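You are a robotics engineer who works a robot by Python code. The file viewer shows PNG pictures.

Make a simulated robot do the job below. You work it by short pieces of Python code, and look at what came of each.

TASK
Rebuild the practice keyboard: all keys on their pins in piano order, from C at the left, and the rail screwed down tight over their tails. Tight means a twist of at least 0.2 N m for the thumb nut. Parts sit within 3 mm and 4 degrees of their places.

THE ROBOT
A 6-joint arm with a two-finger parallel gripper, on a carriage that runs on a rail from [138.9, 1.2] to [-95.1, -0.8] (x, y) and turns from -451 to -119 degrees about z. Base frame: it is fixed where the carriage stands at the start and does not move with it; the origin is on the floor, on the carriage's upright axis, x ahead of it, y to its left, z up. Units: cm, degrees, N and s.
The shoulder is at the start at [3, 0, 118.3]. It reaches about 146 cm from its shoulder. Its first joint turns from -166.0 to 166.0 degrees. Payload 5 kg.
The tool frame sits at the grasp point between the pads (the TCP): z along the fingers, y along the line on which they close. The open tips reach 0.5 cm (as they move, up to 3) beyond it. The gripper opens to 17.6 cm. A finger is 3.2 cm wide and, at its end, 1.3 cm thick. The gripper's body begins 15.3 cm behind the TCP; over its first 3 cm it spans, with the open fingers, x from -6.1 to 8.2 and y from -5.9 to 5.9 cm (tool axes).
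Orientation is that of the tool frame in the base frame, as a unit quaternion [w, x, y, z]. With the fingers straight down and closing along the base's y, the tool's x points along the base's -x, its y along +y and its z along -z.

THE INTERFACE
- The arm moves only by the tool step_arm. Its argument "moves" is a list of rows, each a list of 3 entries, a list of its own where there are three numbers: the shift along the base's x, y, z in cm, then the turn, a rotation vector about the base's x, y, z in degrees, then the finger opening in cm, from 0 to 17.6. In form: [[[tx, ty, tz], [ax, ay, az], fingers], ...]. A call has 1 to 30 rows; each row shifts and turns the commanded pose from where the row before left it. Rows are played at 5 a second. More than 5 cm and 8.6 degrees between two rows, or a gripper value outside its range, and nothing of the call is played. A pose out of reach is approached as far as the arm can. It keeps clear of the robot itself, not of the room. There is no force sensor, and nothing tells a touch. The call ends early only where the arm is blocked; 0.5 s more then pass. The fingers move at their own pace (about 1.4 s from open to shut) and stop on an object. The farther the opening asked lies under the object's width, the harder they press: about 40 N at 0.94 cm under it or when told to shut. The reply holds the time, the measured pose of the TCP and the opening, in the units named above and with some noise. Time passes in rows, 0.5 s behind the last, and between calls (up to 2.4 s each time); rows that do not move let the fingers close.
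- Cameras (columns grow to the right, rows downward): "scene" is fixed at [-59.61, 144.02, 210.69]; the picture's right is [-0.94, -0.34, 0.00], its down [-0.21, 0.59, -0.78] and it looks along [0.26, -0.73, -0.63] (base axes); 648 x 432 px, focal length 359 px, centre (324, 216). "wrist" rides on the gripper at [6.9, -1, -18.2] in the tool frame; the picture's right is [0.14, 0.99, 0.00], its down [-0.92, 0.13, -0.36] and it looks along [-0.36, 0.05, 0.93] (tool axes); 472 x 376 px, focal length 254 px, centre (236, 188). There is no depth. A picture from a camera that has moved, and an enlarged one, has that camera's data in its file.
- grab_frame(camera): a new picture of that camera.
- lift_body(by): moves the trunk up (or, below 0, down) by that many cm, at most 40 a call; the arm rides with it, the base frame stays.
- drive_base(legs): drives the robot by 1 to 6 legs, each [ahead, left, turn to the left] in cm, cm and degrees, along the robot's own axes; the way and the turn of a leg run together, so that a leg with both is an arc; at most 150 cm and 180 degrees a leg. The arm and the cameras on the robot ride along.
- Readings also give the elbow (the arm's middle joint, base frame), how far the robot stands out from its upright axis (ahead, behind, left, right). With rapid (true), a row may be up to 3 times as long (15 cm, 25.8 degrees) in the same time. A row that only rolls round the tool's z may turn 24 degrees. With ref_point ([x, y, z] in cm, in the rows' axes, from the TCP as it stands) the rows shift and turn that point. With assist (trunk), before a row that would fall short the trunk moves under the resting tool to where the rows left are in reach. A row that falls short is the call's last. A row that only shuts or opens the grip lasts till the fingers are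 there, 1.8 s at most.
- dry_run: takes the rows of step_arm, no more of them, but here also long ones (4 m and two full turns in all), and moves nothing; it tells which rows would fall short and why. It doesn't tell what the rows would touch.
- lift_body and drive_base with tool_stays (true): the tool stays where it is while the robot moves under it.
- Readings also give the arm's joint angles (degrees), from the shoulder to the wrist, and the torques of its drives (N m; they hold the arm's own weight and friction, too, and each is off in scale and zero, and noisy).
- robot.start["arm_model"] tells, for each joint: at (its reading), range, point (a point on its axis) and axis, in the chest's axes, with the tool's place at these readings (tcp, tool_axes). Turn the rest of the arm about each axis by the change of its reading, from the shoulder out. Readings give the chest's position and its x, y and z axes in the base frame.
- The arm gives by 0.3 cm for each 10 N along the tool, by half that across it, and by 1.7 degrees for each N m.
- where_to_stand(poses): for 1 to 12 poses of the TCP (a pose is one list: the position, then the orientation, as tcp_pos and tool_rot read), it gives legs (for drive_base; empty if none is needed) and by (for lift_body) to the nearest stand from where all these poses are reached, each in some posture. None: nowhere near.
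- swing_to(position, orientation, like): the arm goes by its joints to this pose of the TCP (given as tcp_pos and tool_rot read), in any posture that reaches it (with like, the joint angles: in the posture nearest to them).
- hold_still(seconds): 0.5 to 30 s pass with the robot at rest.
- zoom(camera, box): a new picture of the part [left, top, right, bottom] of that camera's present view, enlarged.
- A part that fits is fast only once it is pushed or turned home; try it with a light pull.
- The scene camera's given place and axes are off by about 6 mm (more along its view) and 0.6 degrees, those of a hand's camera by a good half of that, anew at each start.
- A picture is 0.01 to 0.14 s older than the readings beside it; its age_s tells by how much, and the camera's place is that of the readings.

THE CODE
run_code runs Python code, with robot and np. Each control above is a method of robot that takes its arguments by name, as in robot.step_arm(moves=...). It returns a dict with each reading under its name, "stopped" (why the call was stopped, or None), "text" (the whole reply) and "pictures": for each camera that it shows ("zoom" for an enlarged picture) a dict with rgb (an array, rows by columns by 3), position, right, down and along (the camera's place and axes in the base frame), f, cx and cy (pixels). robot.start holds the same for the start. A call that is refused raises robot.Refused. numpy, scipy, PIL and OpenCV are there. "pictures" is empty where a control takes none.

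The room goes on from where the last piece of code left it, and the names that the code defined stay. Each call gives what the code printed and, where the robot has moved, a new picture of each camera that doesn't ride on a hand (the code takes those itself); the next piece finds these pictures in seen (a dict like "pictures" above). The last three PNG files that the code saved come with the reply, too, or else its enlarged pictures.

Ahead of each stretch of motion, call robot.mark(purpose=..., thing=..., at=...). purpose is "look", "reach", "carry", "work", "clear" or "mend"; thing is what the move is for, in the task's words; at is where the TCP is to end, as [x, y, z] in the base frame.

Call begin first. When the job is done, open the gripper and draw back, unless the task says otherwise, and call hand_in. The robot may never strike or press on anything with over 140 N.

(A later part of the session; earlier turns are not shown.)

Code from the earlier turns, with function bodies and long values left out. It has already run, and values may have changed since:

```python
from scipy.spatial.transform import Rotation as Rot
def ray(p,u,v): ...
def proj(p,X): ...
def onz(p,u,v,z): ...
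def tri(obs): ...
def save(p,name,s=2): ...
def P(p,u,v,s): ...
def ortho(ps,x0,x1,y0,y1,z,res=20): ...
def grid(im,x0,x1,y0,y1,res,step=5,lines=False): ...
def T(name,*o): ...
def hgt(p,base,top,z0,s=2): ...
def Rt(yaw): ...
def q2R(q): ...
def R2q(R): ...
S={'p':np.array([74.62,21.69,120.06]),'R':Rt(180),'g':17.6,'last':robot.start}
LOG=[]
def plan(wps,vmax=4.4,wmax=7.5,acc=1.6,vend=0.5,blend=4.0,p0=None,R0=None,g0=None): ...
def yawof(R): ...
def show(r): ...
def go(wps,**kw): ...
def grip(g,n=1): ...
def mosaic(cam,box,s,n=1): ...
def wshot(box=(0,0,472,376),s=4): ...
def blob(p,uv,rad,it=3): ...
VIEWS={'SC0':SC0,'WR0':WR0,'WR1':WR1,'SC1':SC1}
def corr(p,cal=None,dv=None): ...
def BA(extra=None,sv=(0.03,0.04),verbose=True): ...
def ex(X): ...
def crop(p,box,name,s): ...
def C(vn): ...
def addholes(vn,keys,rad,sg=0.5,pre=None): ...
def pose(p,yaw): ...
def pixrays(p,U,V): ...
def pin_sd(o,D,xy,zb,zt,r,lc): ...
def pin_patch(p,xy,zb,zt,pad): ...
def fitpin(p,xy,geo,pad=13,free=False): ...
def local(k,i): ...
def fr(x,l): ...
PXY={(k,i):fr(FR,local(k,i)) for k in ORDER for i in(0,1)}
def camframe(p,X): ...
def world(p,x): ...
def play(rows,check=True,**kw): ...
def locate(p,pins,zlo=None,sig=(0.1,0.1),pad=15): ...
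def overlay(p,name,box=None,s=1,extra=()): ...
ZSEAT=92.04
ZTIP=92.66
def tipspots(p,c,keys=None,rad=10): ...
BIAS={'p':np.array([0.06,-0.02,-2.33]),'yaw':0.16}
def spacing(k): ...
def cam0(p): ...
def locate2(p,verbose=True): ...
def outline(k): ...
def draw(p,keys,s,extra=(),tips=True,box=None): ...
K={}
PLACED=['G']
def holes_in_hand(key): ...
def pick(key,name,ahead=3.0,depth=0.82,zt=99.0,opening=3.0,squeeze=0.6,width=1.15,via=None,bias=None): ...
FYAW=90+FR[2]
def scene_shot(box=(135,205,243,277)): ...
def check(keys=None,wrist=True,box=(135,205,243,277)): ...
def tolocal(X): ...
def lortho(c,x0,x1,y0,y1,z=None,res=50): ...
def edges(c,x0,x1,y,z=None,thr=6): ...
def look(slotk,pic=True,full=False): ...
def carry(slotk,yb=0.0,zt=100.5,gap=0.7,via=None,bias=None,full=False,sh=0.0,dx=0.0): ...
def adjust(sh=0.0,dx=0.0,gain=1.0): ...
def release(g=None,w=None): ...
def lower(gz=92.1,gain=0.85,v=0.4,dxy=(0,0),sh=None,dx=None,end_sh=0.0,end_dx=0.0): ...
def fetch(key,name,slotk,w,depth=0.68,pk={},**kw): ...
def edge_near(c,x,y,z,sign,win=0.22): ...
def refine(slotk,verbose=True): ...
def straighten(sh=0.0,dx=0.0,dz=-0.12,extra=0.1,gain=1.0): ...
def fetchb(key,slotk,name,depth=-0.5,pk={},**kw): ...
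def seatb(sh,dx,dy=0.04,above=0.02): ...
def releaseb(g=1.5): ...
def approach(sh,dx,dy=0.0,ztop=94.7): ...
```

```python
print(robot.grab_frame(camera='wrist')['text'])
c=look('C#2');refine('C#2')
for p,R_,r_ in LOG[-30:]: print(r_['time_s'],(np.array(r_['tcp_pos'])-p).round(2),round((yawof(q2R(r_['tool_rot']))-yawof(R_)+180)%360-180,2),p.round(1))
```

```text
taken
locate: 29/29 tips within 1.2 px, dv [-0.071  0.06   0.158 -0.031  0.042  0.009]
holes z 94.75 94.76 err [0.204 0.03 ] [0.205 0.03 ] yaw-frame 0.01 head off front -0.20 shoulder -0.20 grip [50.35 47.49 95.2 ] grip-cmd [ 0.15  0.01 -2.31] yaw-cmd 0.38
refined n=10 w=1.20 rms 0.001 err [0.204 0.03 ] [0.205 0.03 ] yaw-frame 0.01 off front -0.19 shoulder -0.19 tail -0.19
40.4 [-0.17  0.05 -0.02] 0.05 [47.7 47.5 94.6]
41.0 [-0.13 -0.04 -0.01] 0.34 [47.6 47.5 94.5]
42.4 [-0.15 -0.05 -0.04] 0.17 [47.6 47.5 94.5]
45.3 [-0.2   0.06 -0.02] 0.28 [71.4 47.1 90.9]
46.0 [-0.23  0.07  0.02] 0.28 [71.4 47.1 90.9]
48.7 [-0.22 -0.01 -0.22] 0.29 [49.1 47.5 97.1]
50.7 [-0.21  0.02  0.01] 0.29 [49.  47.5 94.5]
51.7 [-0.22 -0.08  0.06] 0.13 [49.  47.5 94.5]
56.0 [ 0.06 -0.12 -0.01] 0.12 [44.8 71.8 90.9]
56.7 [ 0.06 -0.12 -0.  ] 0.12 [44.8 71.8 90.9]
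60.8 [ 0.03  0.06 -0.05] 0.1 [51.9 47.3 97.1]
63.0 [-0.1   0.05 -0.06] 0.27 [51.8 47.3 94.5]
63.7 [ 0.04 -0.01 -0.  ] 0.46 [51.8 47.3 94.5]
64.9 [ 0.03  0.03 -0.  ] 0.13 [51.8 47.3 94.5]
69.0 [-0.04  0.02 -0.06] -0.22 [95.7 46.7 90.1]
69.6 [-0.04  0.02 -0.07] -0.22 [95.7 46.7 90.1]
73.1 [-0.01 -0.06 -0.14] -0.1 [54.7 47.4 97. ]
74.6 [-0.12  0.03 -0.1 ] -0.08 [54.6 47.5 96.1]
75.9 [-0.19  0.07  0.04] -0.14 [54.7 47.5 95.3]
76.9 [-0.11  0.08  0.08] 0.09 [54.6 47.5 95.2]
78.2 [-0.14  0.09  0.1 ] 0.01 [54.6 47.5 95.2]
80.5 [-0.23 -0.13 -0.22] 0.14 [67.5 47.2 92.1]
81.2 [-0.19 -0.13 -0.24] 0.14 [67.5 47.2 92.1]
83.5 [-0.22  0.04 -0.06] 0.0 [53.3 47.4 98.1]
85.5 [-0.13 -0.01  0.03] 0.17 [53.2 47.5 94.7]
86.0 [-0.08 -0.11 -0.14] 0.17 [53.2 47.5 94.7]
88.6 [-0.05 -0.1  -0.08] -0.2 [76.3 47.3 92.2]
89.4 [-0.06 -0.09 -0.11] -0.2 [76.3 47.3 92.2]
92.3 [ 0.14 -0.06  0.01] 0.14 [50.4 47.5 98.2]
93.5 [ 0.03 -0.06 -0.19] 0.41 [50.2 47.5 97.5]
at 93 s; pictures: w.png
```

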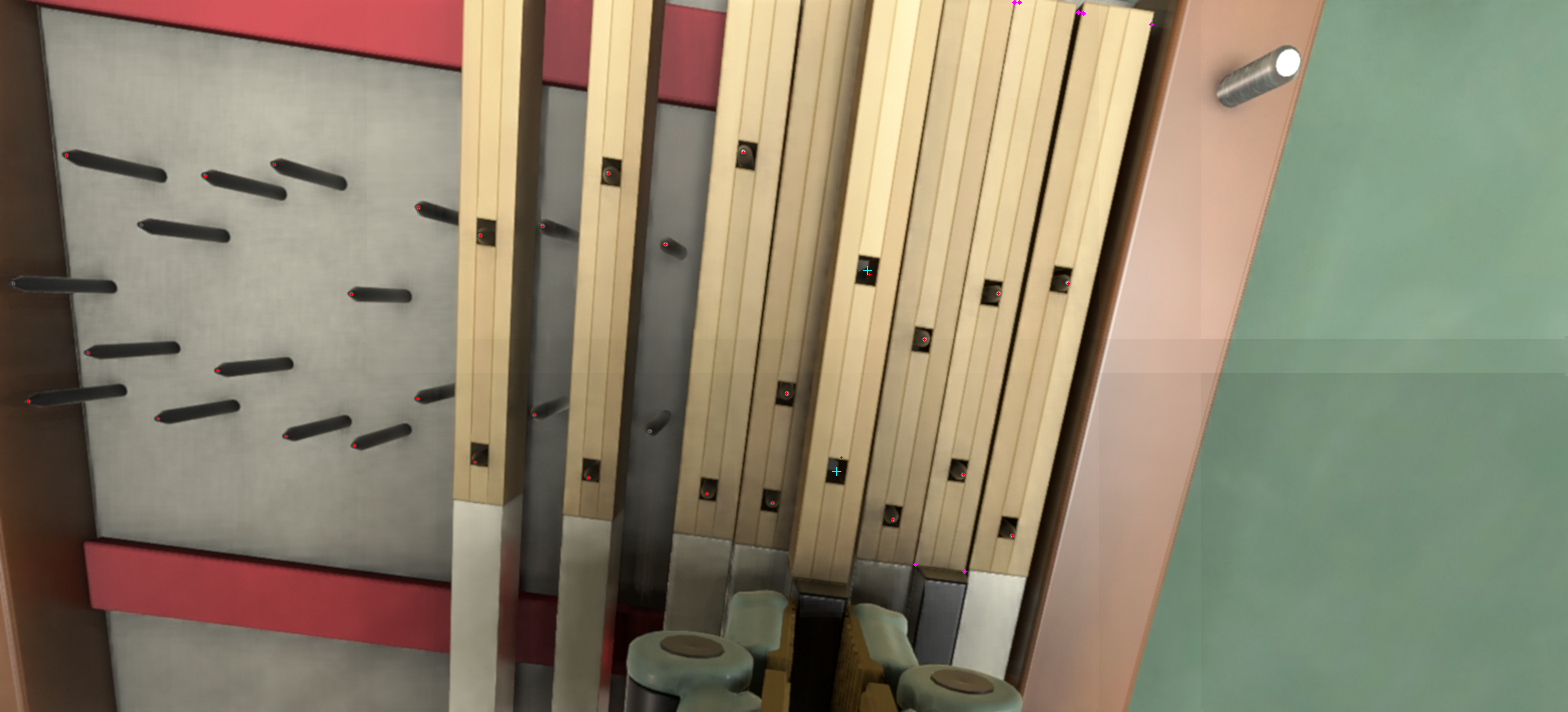

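```python
g=S['g']
play([[[0.08,0.015,0],[0,0,0],g],[[0.08,0.015,-0.02],[0,0,0],g],[[0.04,0.01,-0.08],[0,0,0],g],[[0,0,-0.15],[0,0,0],g],[[0,0,-0.15],[0,0,0],g]])
look('C#2');refine('C#2')
if np.abs(K['err']).max()<0.09: seatb(K['yaw']-FYAW,0.0,dy=0.01)
```

```text
t 94.7 tcp [50.28, 47.41, 97.04] yaw 90.49 zax [0. 0.] g 1.08 | cmd [50.39 47.52 97.11] 90.08 | J [33.2, 34.2, 0.0, 117.2, -0.3, 28.5, 131.9] T [-0.12, -53.23, 0.8, -15.36, -0.69, -0.39, -0.28] stop None
locate: 29/30 tips within 1.2 px, dv [ 0.076  0.08   0.066 -0.002 -0.013  0.03 ]
holes z 94.34 94.35 err [-0.02 -0.01] [-0.02 -0.01] yaw-frame 0.00 head off front 0.02 shoulder 0.02 grip [50.57 47.53 94.8 ] grip-cmd [ 0.18  0.01 -2.31] yaw-cmd 0.37
refined n=10 w=1.19 rms 0.002 err [-0.01 -0.01] [-0.011 -0.01 ] yaw-frame -0.02 off front 0.02 shoulder 0.02 tail 0.03
corr [-0.009  0.001] 0.0 dz -2.27
t 96.4 tcp [50.19, 47.5, 94.87] yaw 90.32 zax [ 0.41 -0.08] g 1.08 | cmd [50.38 47.53 94.84] 90.08 | J [33.1, 35.8, 0.0, 118.0, -0.7, 26.0, 132.5] T [-1.23, -47.22, -0.09, -12.57, -0.41, 0.57, -0.5] stop None
locate: 30/30 tips within 1.2 px, dv [ 0.032  0.002  0.045 -0.026  0.001 -0.023]
holes z 92.16 92.17 err [0.096 0.013] [0.085 0.013] yaw-frame -0.17 head off front -0.14 shoulder -0.12 grip [50.45 47.51 92.62] grip-cmd [ 0.07 -0.02 -2.22] yaw-cmd 0.20
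refined n=10 w=1.22 rms 0.001 err [0.057 0.013] [0.034 0.012] yaw-frame -0.34 off front -0.13 shoulder -0.10 tail 0.01
at 96 s; pictures: scene, w.png
```

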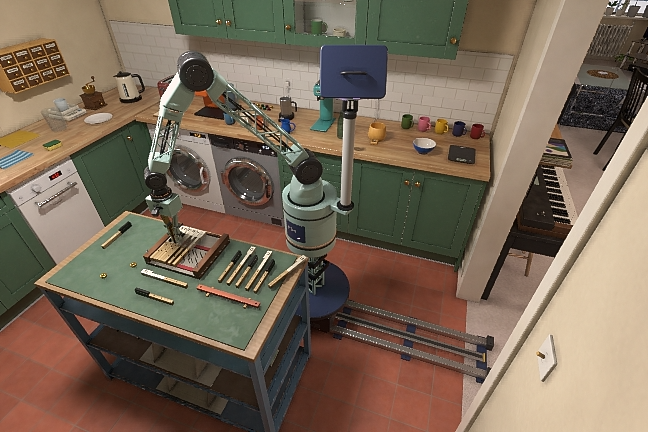

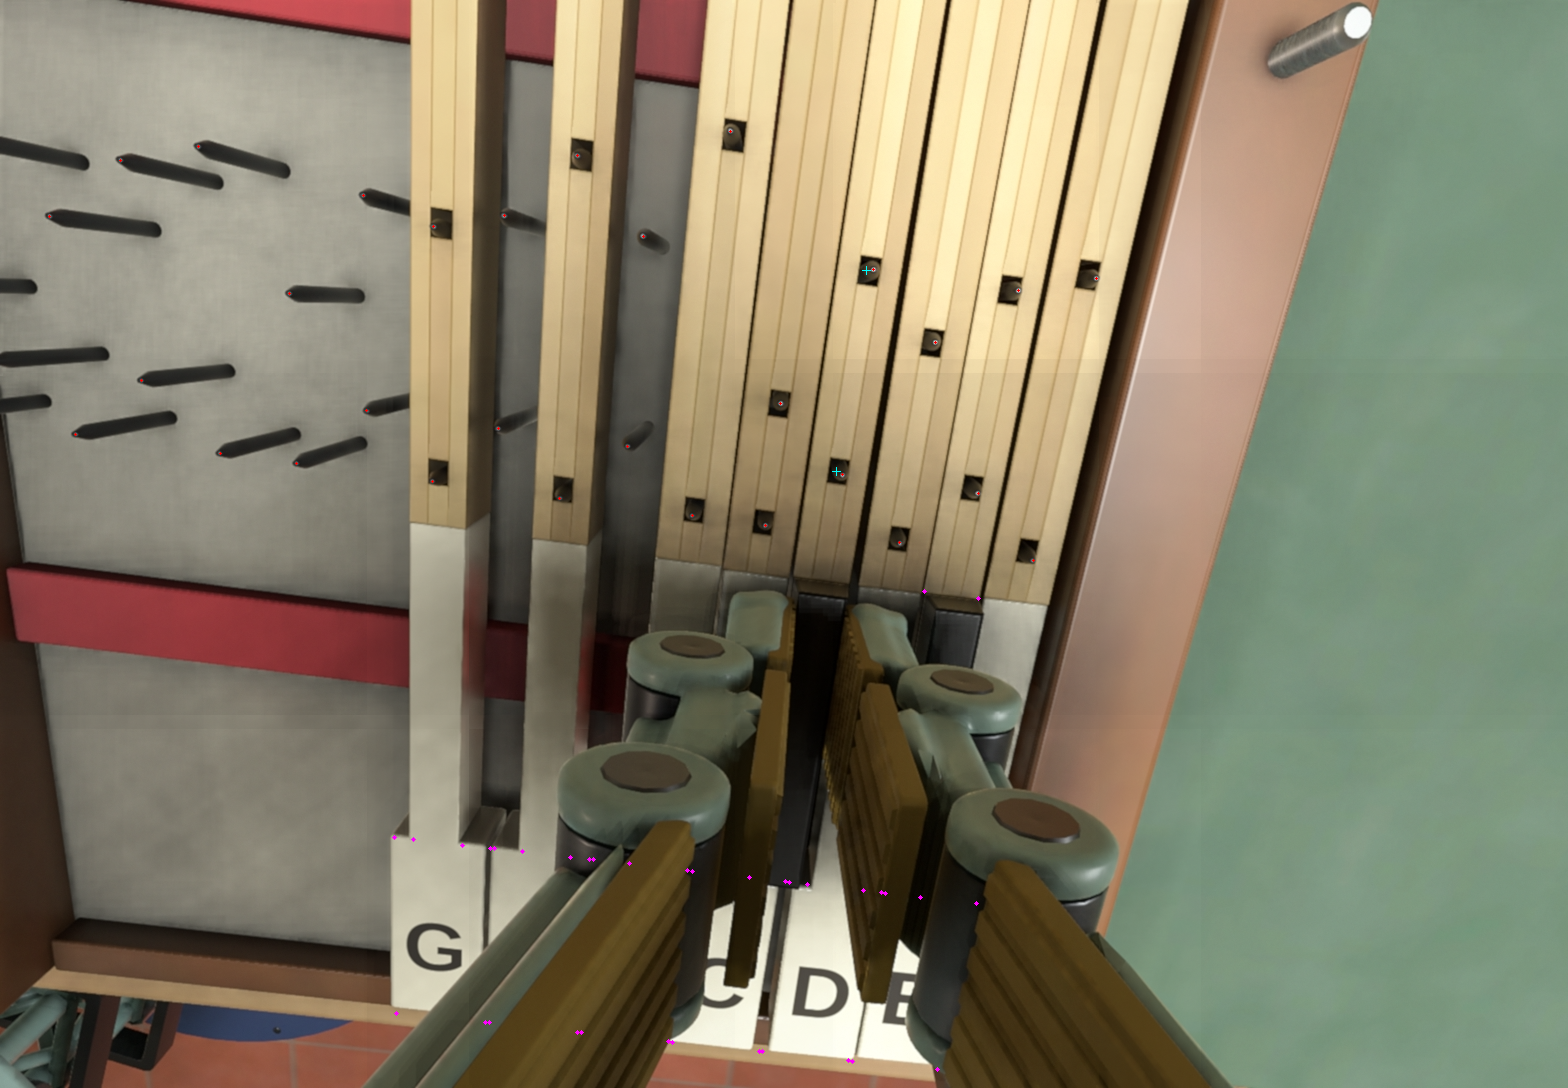

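```python
def carry(slotk,yb=0.0,zt=101.0,gap=0.55,via=None,bias=None,full=False,sh=0.0,dx=0.0):
    rel=Rot.from_rotvec([0,0,np.radians(FYAW+sh-np.degrees(np.arctan2(*(K['rel'][1]-K['rel'][0])[1::-1])))]).apply(K['rel'][0])
    tgt=np.r_[PXY[slotk,0]+[dx+np.radians(sh)*spacing(slotk)/2,0],ZTIP+gap+2.0]-rel-(BIAS['p'] if bias is None else bias)
    robot.mark(purpose='carry',thing=K['name'],at=[float(x) for x in (tgt-[0,0,2.5]).round(1)])
    zt=max(zt,tgt[2]+4.2)
    go([([*S['p'][:2],zt],None,None)]+(via or [])+[([*tgt[:2],zt],FYAW+sh-yb,None,),(tgt+[0,0,1.0],None,None,1.2),(tgt,None,None,0.4)],blend=4,vend=0.3)
    K.update(slot=slotk,sh=sh,dx=dx)
    return look(slotk,full=full)
releaseb(1.45)
BIAS['p']=np.array([0.11,0.03,-2.3])
c=fetchb('k3','A#','black key for A sharp',depth=-0.55,yb=0.1,sh=-0.05,dx=-0.03,full=True,pk=dict(zt=99.5,bias=np.array([0.1,0.0,-2.36])))
```

```text
t 96.9 tcp [50.23, 47.48, 94.75] yaw 90.32 zax [-0.16 -0.32] g 1.48 | cmd [50.38 47.53 94.84] 90.08 | J [33.1, 36.0, 0.0, 117.7, -0.3, 26.6, 132.1] T [0.66, -54.76, 1.33, -14.14, -0.51, -0.26, -0.3] stop None
t 100.3 tcp [84.95, 47.39, 92.15] yaw 90.49 zax [ 0.   -0.49] g 2.95 | cmd [84.99 47.35 92.16] 90.50 | J [47.3, 55.2, 0.0, 73.9, -0.5, 51.0, 117.8] T [1.43, -76.84, 1.05, -21.46, -0.51, -0.33, -0.32] stop None
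t 101.5 tcp [84.95, 47.39, 92.13] yaw 90.49 zax [ 0.   -0.49] g 1.08 | cmd [84.99 47.35 92.16] 90.50 | J [47.3, 55.2, 0.0, 73.9, -0.5, 51.0, 117.8] T [1.83, -76.94, 1.17, -20.86, -0.52, -0.47, -0.22] stop None
k3 scale 0.9979 hole0-grip [-0.016  4.13  -0.508] yaw 90.49 moved [0.09 0.08 0.05]
t 105.4 tcp [45.95, 47.54, 97.84] yaw 90.49 zax [-0.08 -0.08] g 1.08 | cmd [46.07 47.5  98.02] 90.29 | J [30.6, 32.0, 0.0, 121.0, -0.1, 27.1, 134.2] T [0.25, -50.76, 2.07, -14.42, -0.72, -0.29, -0.29] stop None
locate: 32/32 tips within 1.2 px, dv [ 0.015 -0.003  0.049  0.005  0.025 -0.008]
holes z 95.13 95.15 err [ 0.049 -0.019] [ 0.05  -0.019] yaw-frame 0.02 head off front -0.05 shoulder -0.05 grip [46.17 47.54 95.62] grip-cmd [ 0.1   0.05 -2.4 ] yaw-cmd 0.17
refined n=10 w=1.21 rms 0.002 err [ 0.063 -0.019] [ 0.061 -0.019] yaw-frame -0.03 off front -0.07 shoulder -0.07 tail -0.06
at 105 s; pictures: scene, w.png
```

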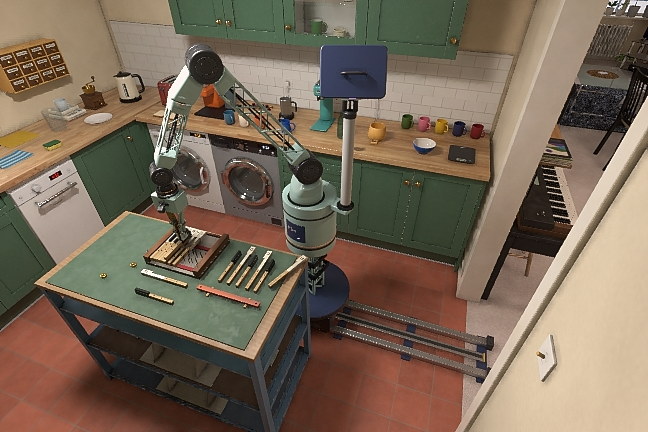

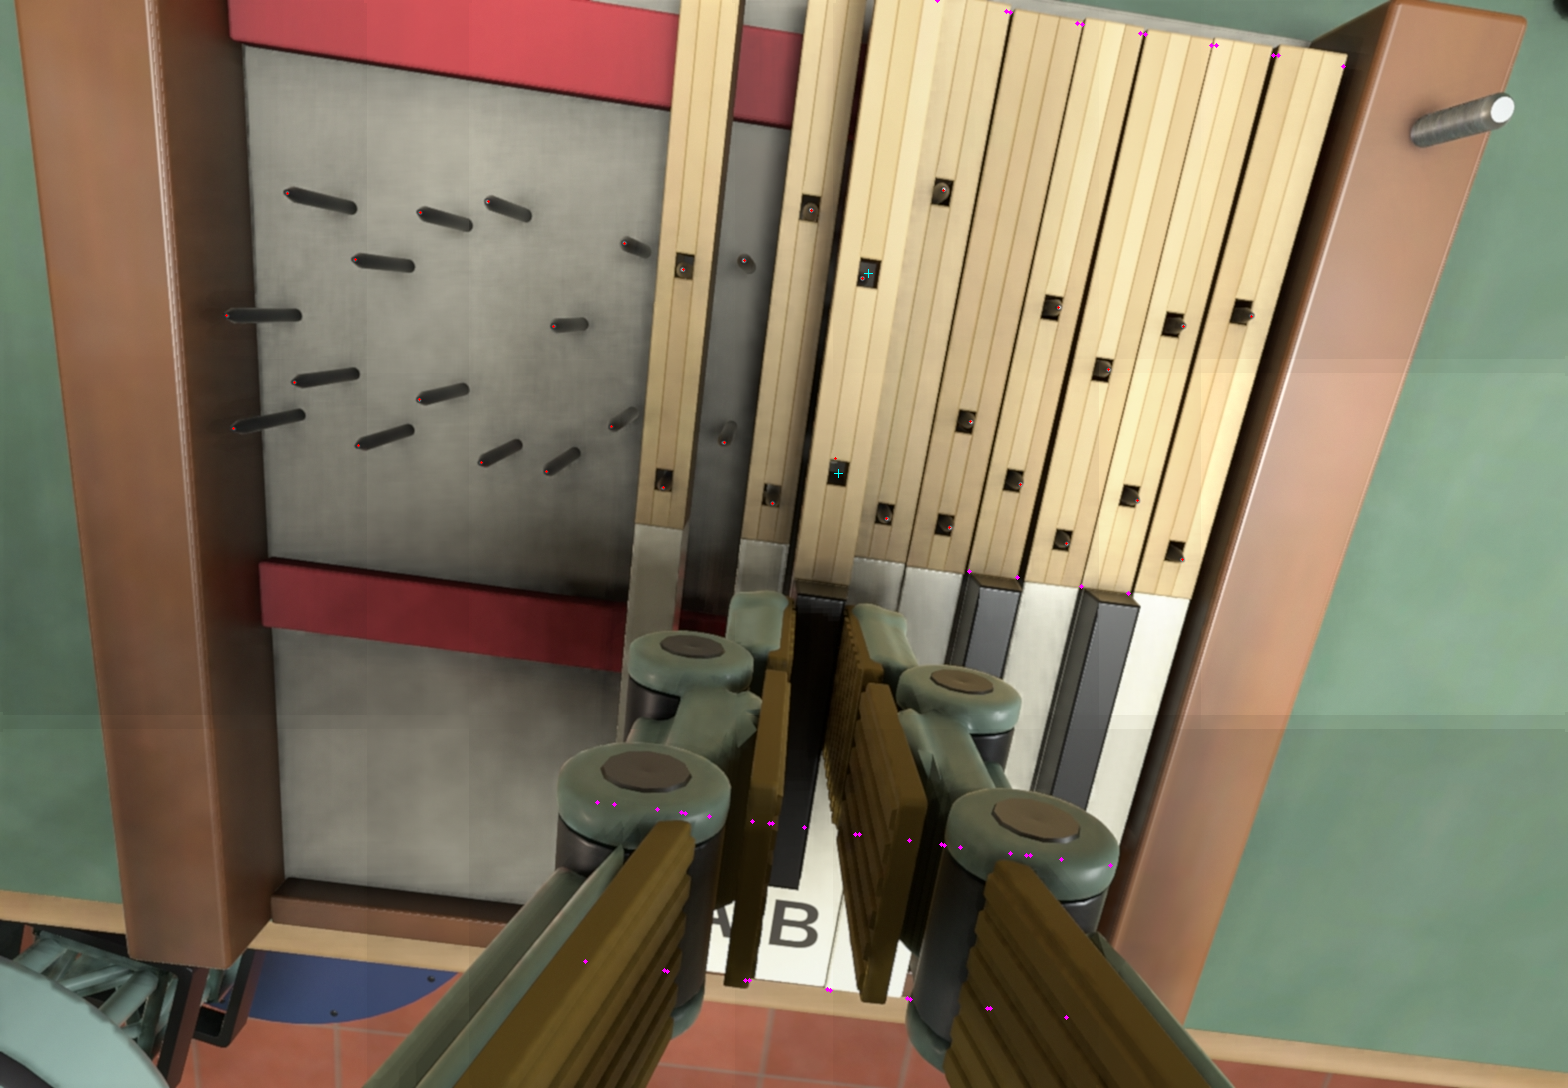

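```python
for y in(-0.5,3,8): print(y,edges(c,9.5,13.7,y,thr=25))
seatb(-0.03,-0.025,dy=0.03)
```

```text
-0.5 [(9.84, 25), (10.98, -28), (12.38, 38)]
3 [(9.86, 34), (11.0, -50), (12.39, 59), (13.57, -30)]
8 [(9.88, 52), (11.04, -76), (12.41, 71), (13.2, -25), (13.59, -39)]
corr [0.031 0.014] 0.0 dz -3.05
t 107.5 tcp [45.92, 47.57, 94.95] yaw 90.49 zax [-0.08 -0.08] g 1.08 | cmd [46.1  47.51 94.97] 90.29 | J [30.6, 34.3, 0.0, 121.8, -0.1, 24.0, 134.2] T [-0.81, -51.39, 1.44, -13.45, -0.41, -0.45, -0.21] stop None
locate: 34/34 tips within 1.2 px, dv [ 0.025 -0.065  0.012 -0.043 -0.027  0.071]
holes z 92.19 92.21 err [0.067 0.032] [0.063 0.032] yaw-frame -0.06 head off front -0.08 shoulder -0.08 grip [46.16 47.49 92.67] grip-cmd [ 0.06 -0.02 -2.29] yaw-cmd 0.09
refined n=10 w=1.22 rms 0.001 err [0.054 0.032] [0.053 0.032] yaw-frame -0.01 off front -0.06 shoulder -0.06 tail -0.05
at 107 s; pictures: scene, w.png
```

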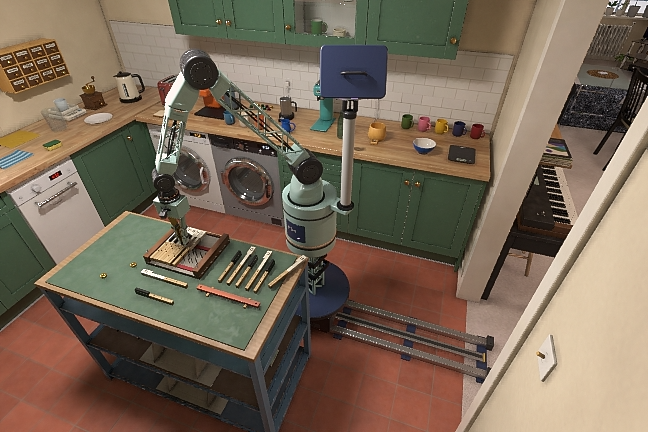

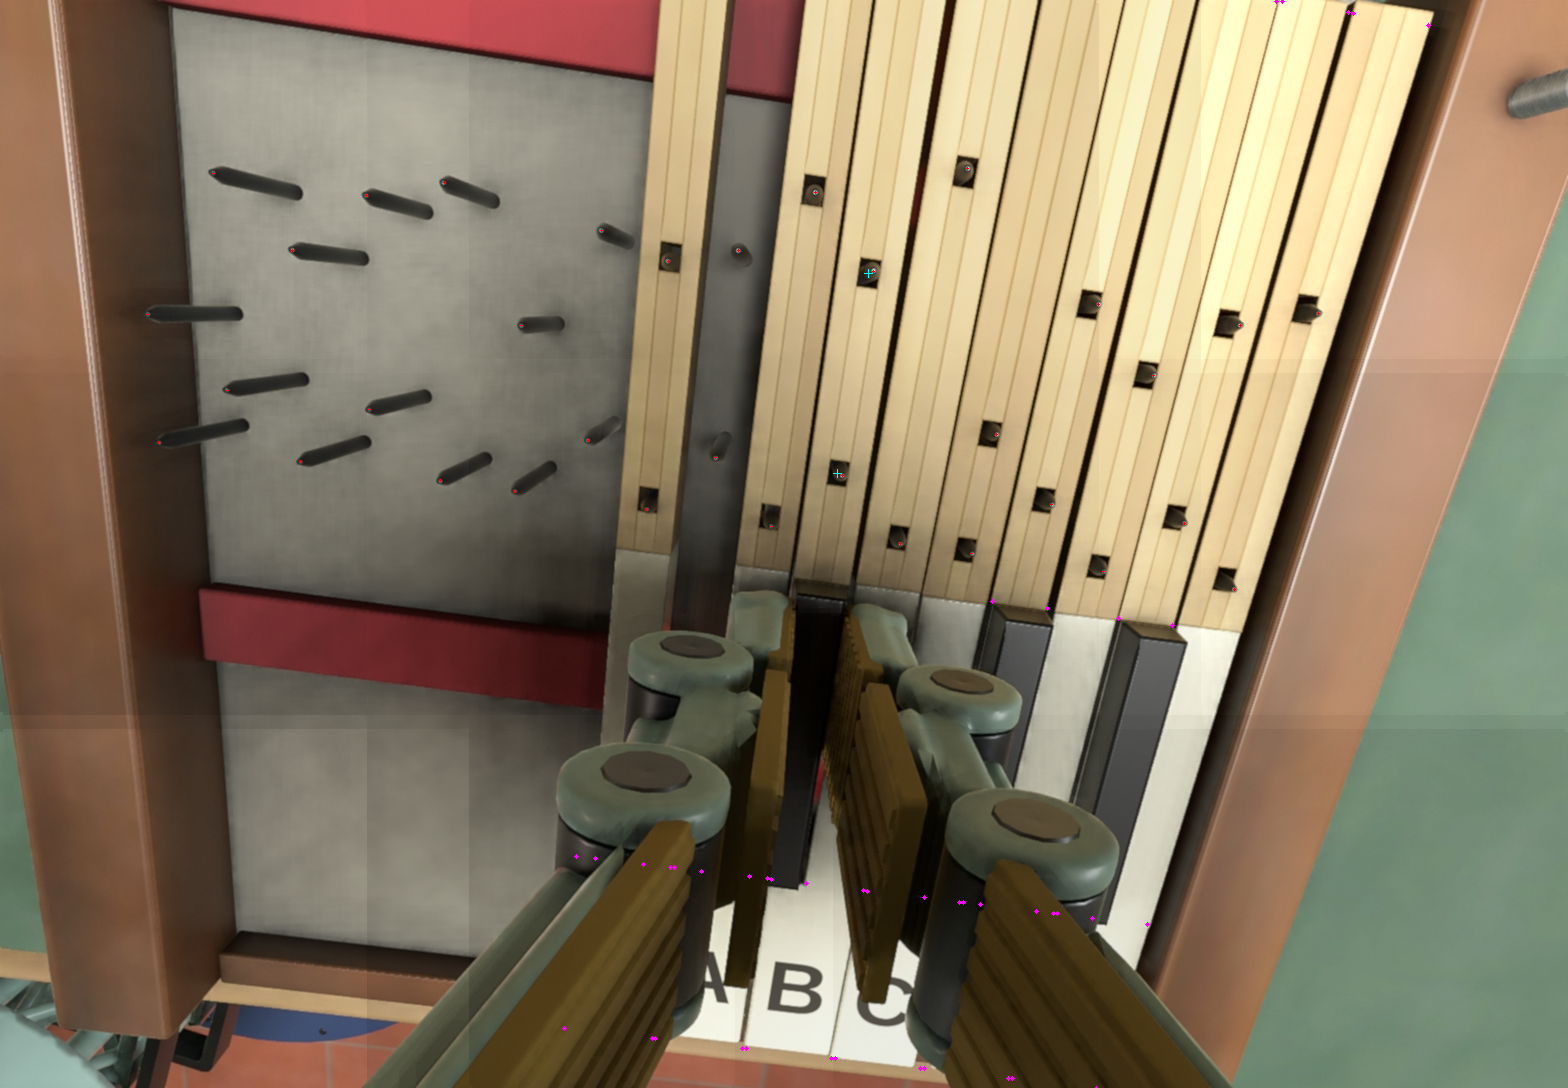

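```python
releaseb(1.5)
c=fetchb('k7','G#','black key for G sharp',depth=-0.65,yb=0.0,sh=-0.1,dx=-0.04,full=True,pk=dict(zt=99.5,bias=np.array([0.15,-0.05,-2.33])))
```

```text
t 108.0 tcp [45.98, 47.5, 94.81] yaw 90.49 zax [-0.08 -0.08] g 1.47 | cmd [46.1  47.51 94.97] 90.29 | J [30.6, 34.4, 0.0, 121.8, -0.1, 23.9, 134.3] T [0.76, -50.54, 1.49, -14.1, -0.41, -0.53, -0.37] stop None
t 112.1 tcp [44.49, 76.92, 92.13] yaw -179.43 zax [ 0.12 -0.11] g 2.93 | cmd [44.6  76.86 92.23] -179.55 | J [15.9, 48.5, 0.0, 90.4, -0.2, 41.1, 58.9] T [0.79, -67.02, 1.84, -18.9, -0.38, -0.53, -0.35] stop None
t 112.8 tcp [44.51, 76.96, 92.08] yaw -179.43 zax [ 0.12 -0.11] g 1.09 | cmd [44.6  76.86 92.23] -179.55 | J [15.9, 48.5, 0.0, 90.4, -0.2, 41.1, 58.9] T [0.68, -68.81, 1.86, -20.44, -0.24, -0.46, -0.32] stop None
k7 scale 1.0035 hole0-grip [-4.122 -0.023 -0.622] yaw -179.58 moved [-0.07  0.16 -0.08]
t 117.4 tcp [43.25, 47.5, 98.12] yaw 90.49 zax [ 0.24 -0.4 ] g 1.09 | cmd [43.52 47.48 98.13] 90.34 | J [28.7, 30.9, 0.0, 123.4, -1.0, 25.9, 137.1] T [0.84, -48.94, 0.04, -14.71, -0.62, -0.42, -0.52] stop None
locate: 28/28 tips within 1.2 px, dv [ 0.058  0.016 -0.02  -0.026  0.049 -0.009]
holes z 95.15 95.13 err [0.151 0.008] [0.134 0.008] yaw-frame -0.25 head off front -0.21 shoulder -0.19 grip [43.51 47.51 95.8 ] grip-cmd [-0.01  0.02 -2.33] yaw-cmd -0.15
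refined n=10 w=1.20 rms 0.008 err [0.162 0.008] [0.148 0.008] yaw-frame -0.21 off front -0.22 shoulder -0.20 tail -0.13
at 117 s; pictures: scene, w.png
```

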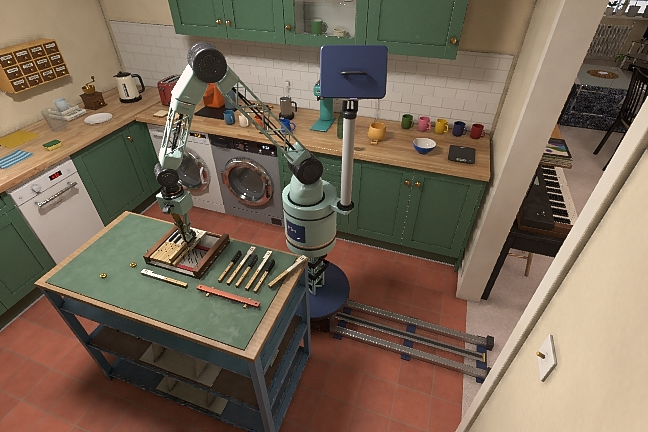

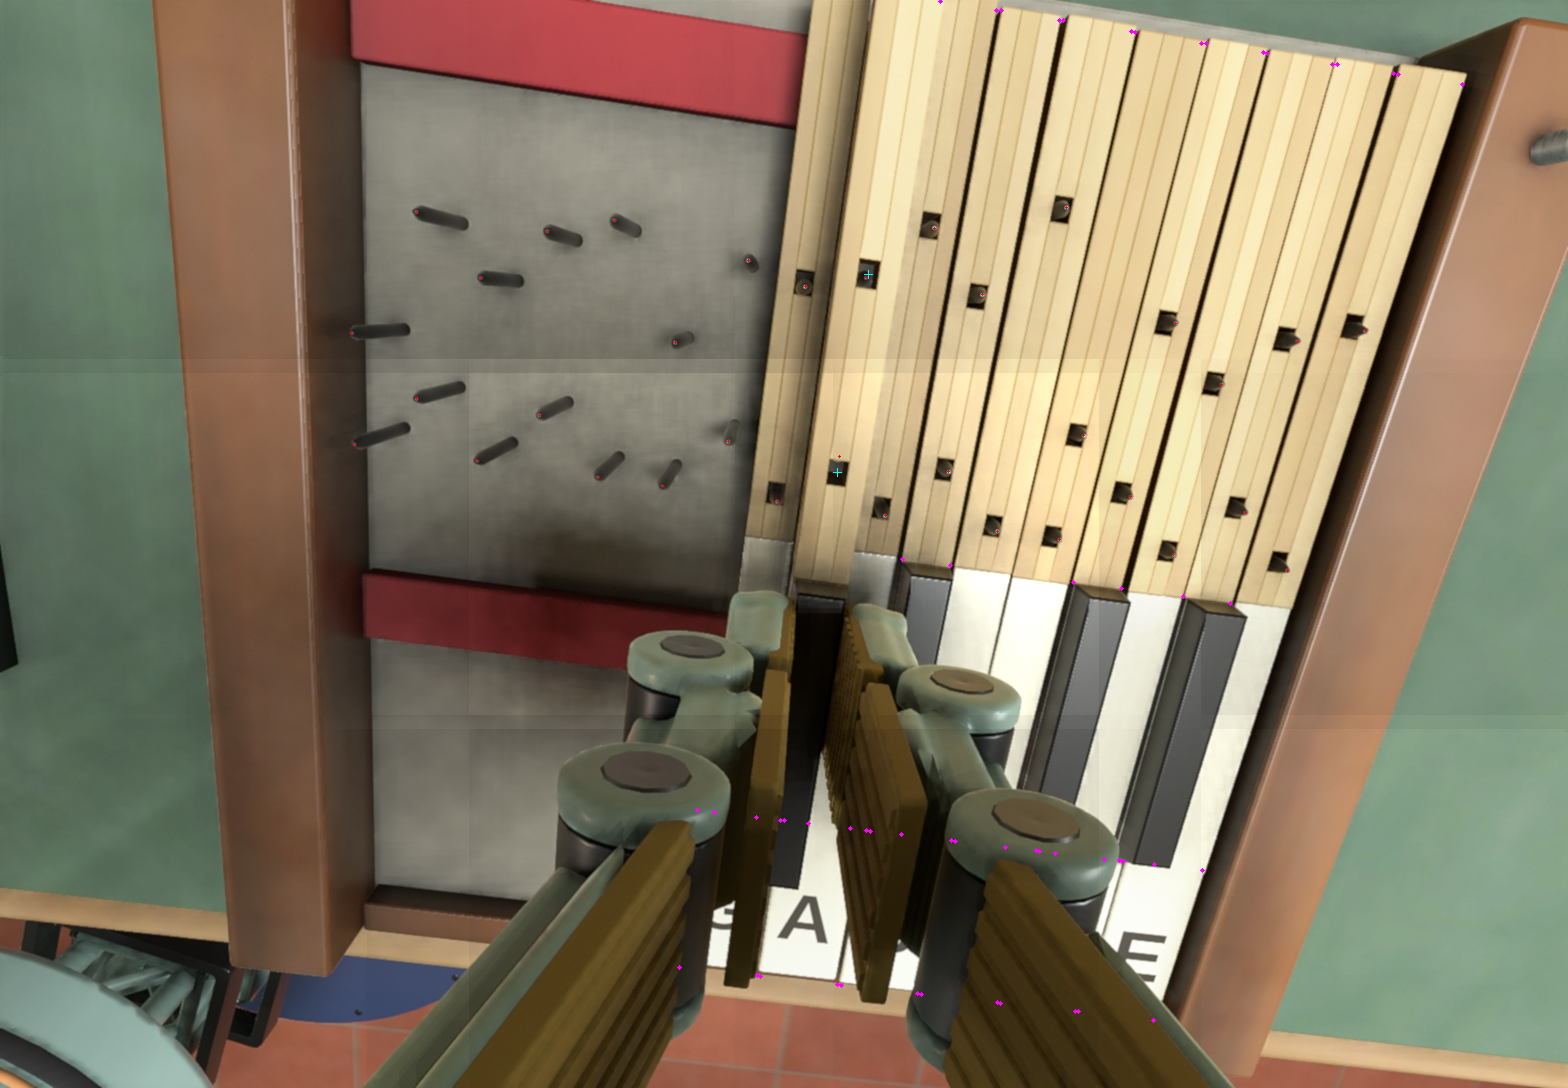

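```python
def ontips(dx,dy,dyaw=0.0,ztop=94.4):
    dz=ztop-K['h'][0][2]
    play([[[dx*f,dy*f,float(dz*h)],[0,0,dyaw*f],S['g']] for f,h in((0.4,0.1),(0.4,0.2),(0.2,0.25),(0,0.25),(0,0.2))])
    look(K['slot'],full=True);refine(K['slot'])
ontips(0.06,0.03,0.0)
if abs(np.mean(K['err'],0)[0]-0.045)<0.06:
    lower(gz=93.5,sh=-0.1,dx=-0.04,end_sh=-0.1,end_dx=-0.04,dxy=(0,0.03));look('G#',full=True);refine('G#')
```

```text
t 118.7 tcp [43.34, 47.64, 97.25] yaw 90.40 zax [ 0.24 -0.24] g 1.09 | cmd [43.58 47.51 97.38] 90.34 | J [28.7, 31.6, 0.0, 123.4, -1.0, 25.1, 137.0] T [1.16, -49.13, 0.57, -14.94, -0.82, -0.4, -0.28] stop None
locate: 30/31 tips within 1.2 px, dv [ 0.08  -0.048  0.046 -0.008  0.032  0.035]
holes z 94.39 94.38 err [ 0.015 -0.064] [ 0.002 -0.064] yaw-frame -0.19 head off front -0.06 shoulder -0.04 grip [43.65 47.58 95.03] grip-cmd [ 0.08  0.07 -2.35] yaw-cmd -0.09
refined n=10 w=1.21 rms 0.008 err [ 0.015 -0.064] [-0.    -0.064] yaw-frame -0.23 off front -0.07 shoulder -0.05 tail 0.02
corr [-0.015 -0.024] 0.13 dz -1.53
t 120.3 tcp [43.32, 47.58, 95.87] yaw 90.40 zax [ 0.24 -0.4 ] g 1.09 | cmd [43.56 47.49 95.85] 90.47 | J [28.7, 32.8, 0.0, 123.8, -1.0, 23.5, 137.1] T [1.63, -50.48, 1.08, -12.08, -0.63, -0.6, -0.34] stop None
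locate: 32/33 tips within 1.2 px, dv [ 0.063  0.027  0.013 -0.022  0.016  0.029]
holes z 92.94 92.92 err [ 0.051 -0.076] [ 0.035 -0.076] yaw-frame -0.23 head off front -0.10 shoulder -0.08 grip [43.62 47.59 93.58] grip-cmd [ 0.06  0.1  -2.27] yaw-cmd -0.25
refined n=10 w=1.21 rms 0.001 err [ 0.048 -0.076] [ 0.042 -0.076] yaw-frame -0.10 off front -0.07 shoulder -0.07 tail -0.03
at 120 s; pictures: scene, w.png
```

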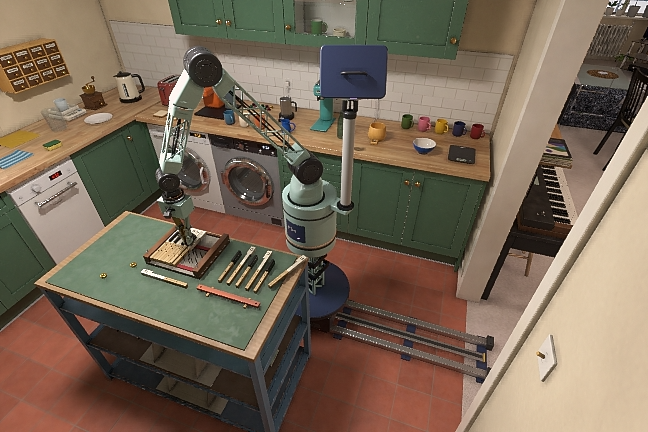

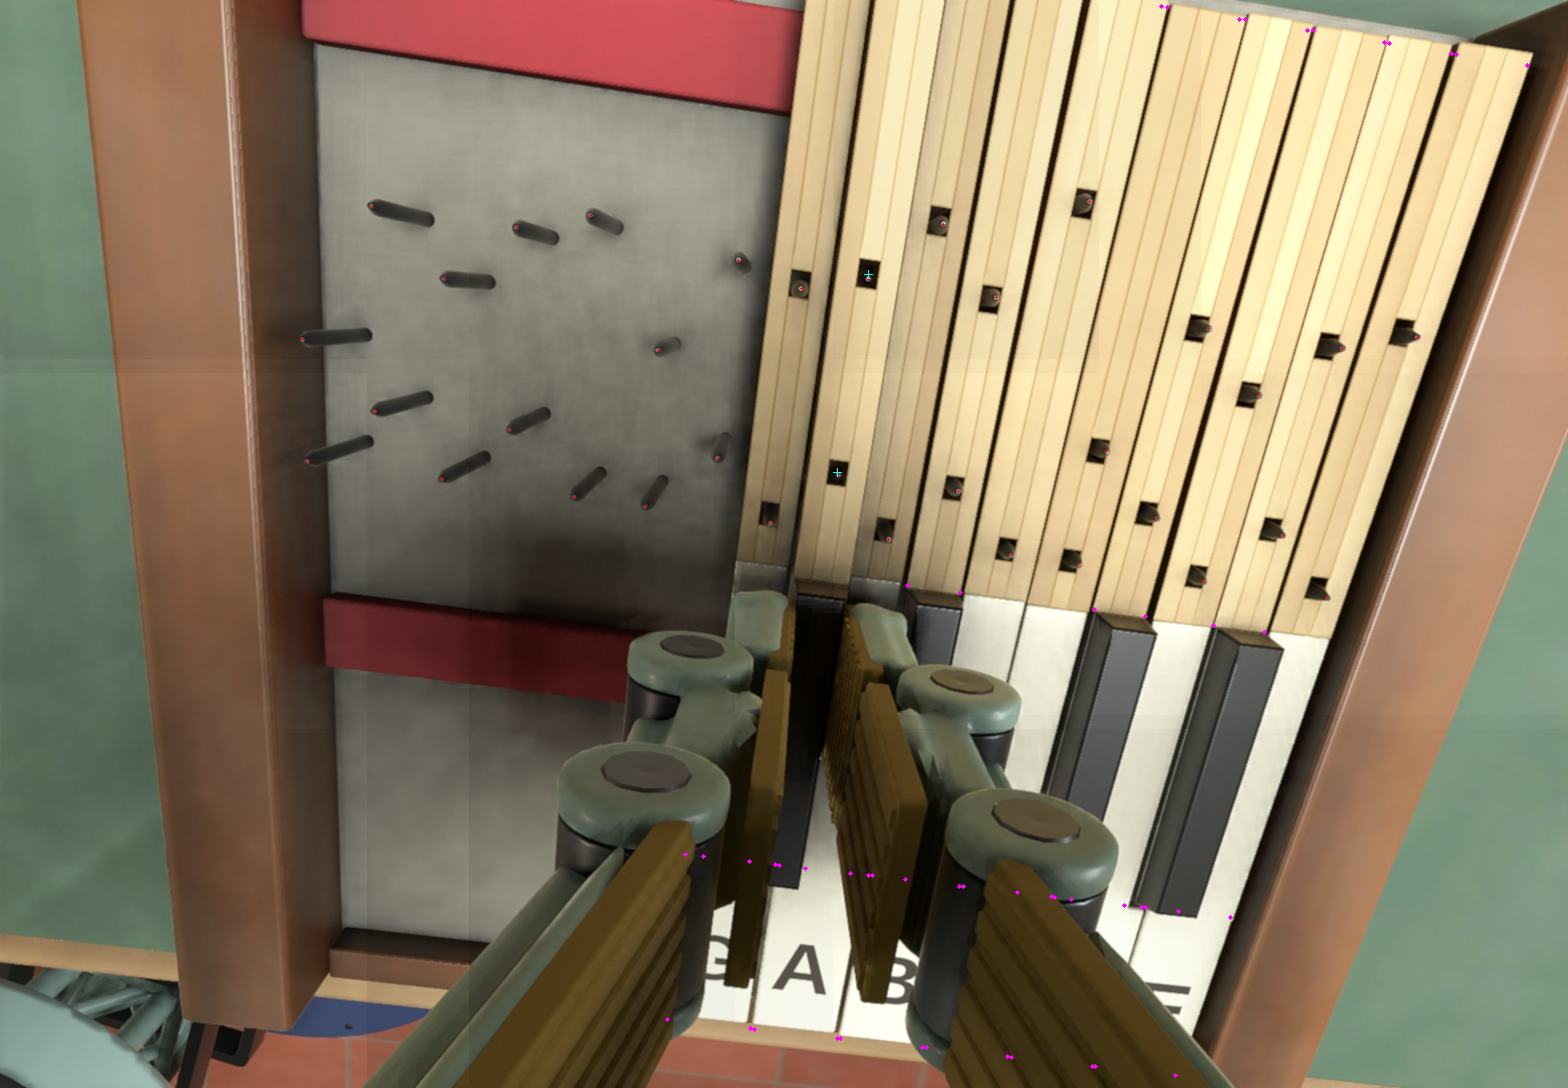

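```python
release(w=1.12);check()
for y in(-13.0,-9.2,-2,2,8): print(y,edges(K['c2'],8.5,13,y,thr=15))
SF=mosaic('scene',[245,245,353,317],6,n=2);VIEWS['SF']=SF;crop(SF,(110,20,420,290),'c1.png',4.5)
sc=corr(dict(robot.start['pictures']['scene'],cam='scene'))
print([onz(sc,u,v,0).round(0) for u,v in[(457,297),(480,301),(490,343),(465,380)]])
```

```text
t 120.9 tcp [43.34, 47.57, 95.87] yaw 90.32 zax [0.08 0.08] g 1.3 | cmd [43.56 47.49 95.85] 90.47 | J [28.9, 32.7, 0.0, 124.0, 0.0, 23.2, 135.9] T [1.68, -49.07, 1.42, -13.4, -0.59, -0.4, -0.04] stop None
locate: 32/32 tips within 1.2 px, dv [ 0.066  0.026  0.028 -0.045 -0.054  0.067]
grip [43.63 47.61 93.58] grip-cmd [ 0.07  0.12 -2.27]
-13.0 [(10.03, 64), (11.57, -69), (11.72, 54)]
-9.2 [(10.05, -16), (11.32, 78), (11.59, -39), (11.73, 37)]
-2 [(9.66, 37), (10.89, -17), (11.27, -18), (12.5, 19)]
2 [(9.85, 58), (10.21, -16), (10.68, 16), (11.02, -74), (11.11, 61), (11.54, 18), (11.96, 17), (12.32, -84), (12.4, 79), (12.77, -17), (12.82, 15)]
8 [(9.88, 76), (10.23, -17), (10.29, 18), (10.71, 18), (11.04, -96), (11.12, 82), (11.54, 19), (11.91, -15), (12.34, -107), (12.43, 98), (12.79, -18), (12.84, 16)]
[array([-95., -46.,   0.]), array([-110.,  -48.,    0.]), array([-117.,  -15.,    0.]), array([-103.,   16.,    0.])]
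at 121 s; pictures: scene, s.png, w.png, c1.png
```

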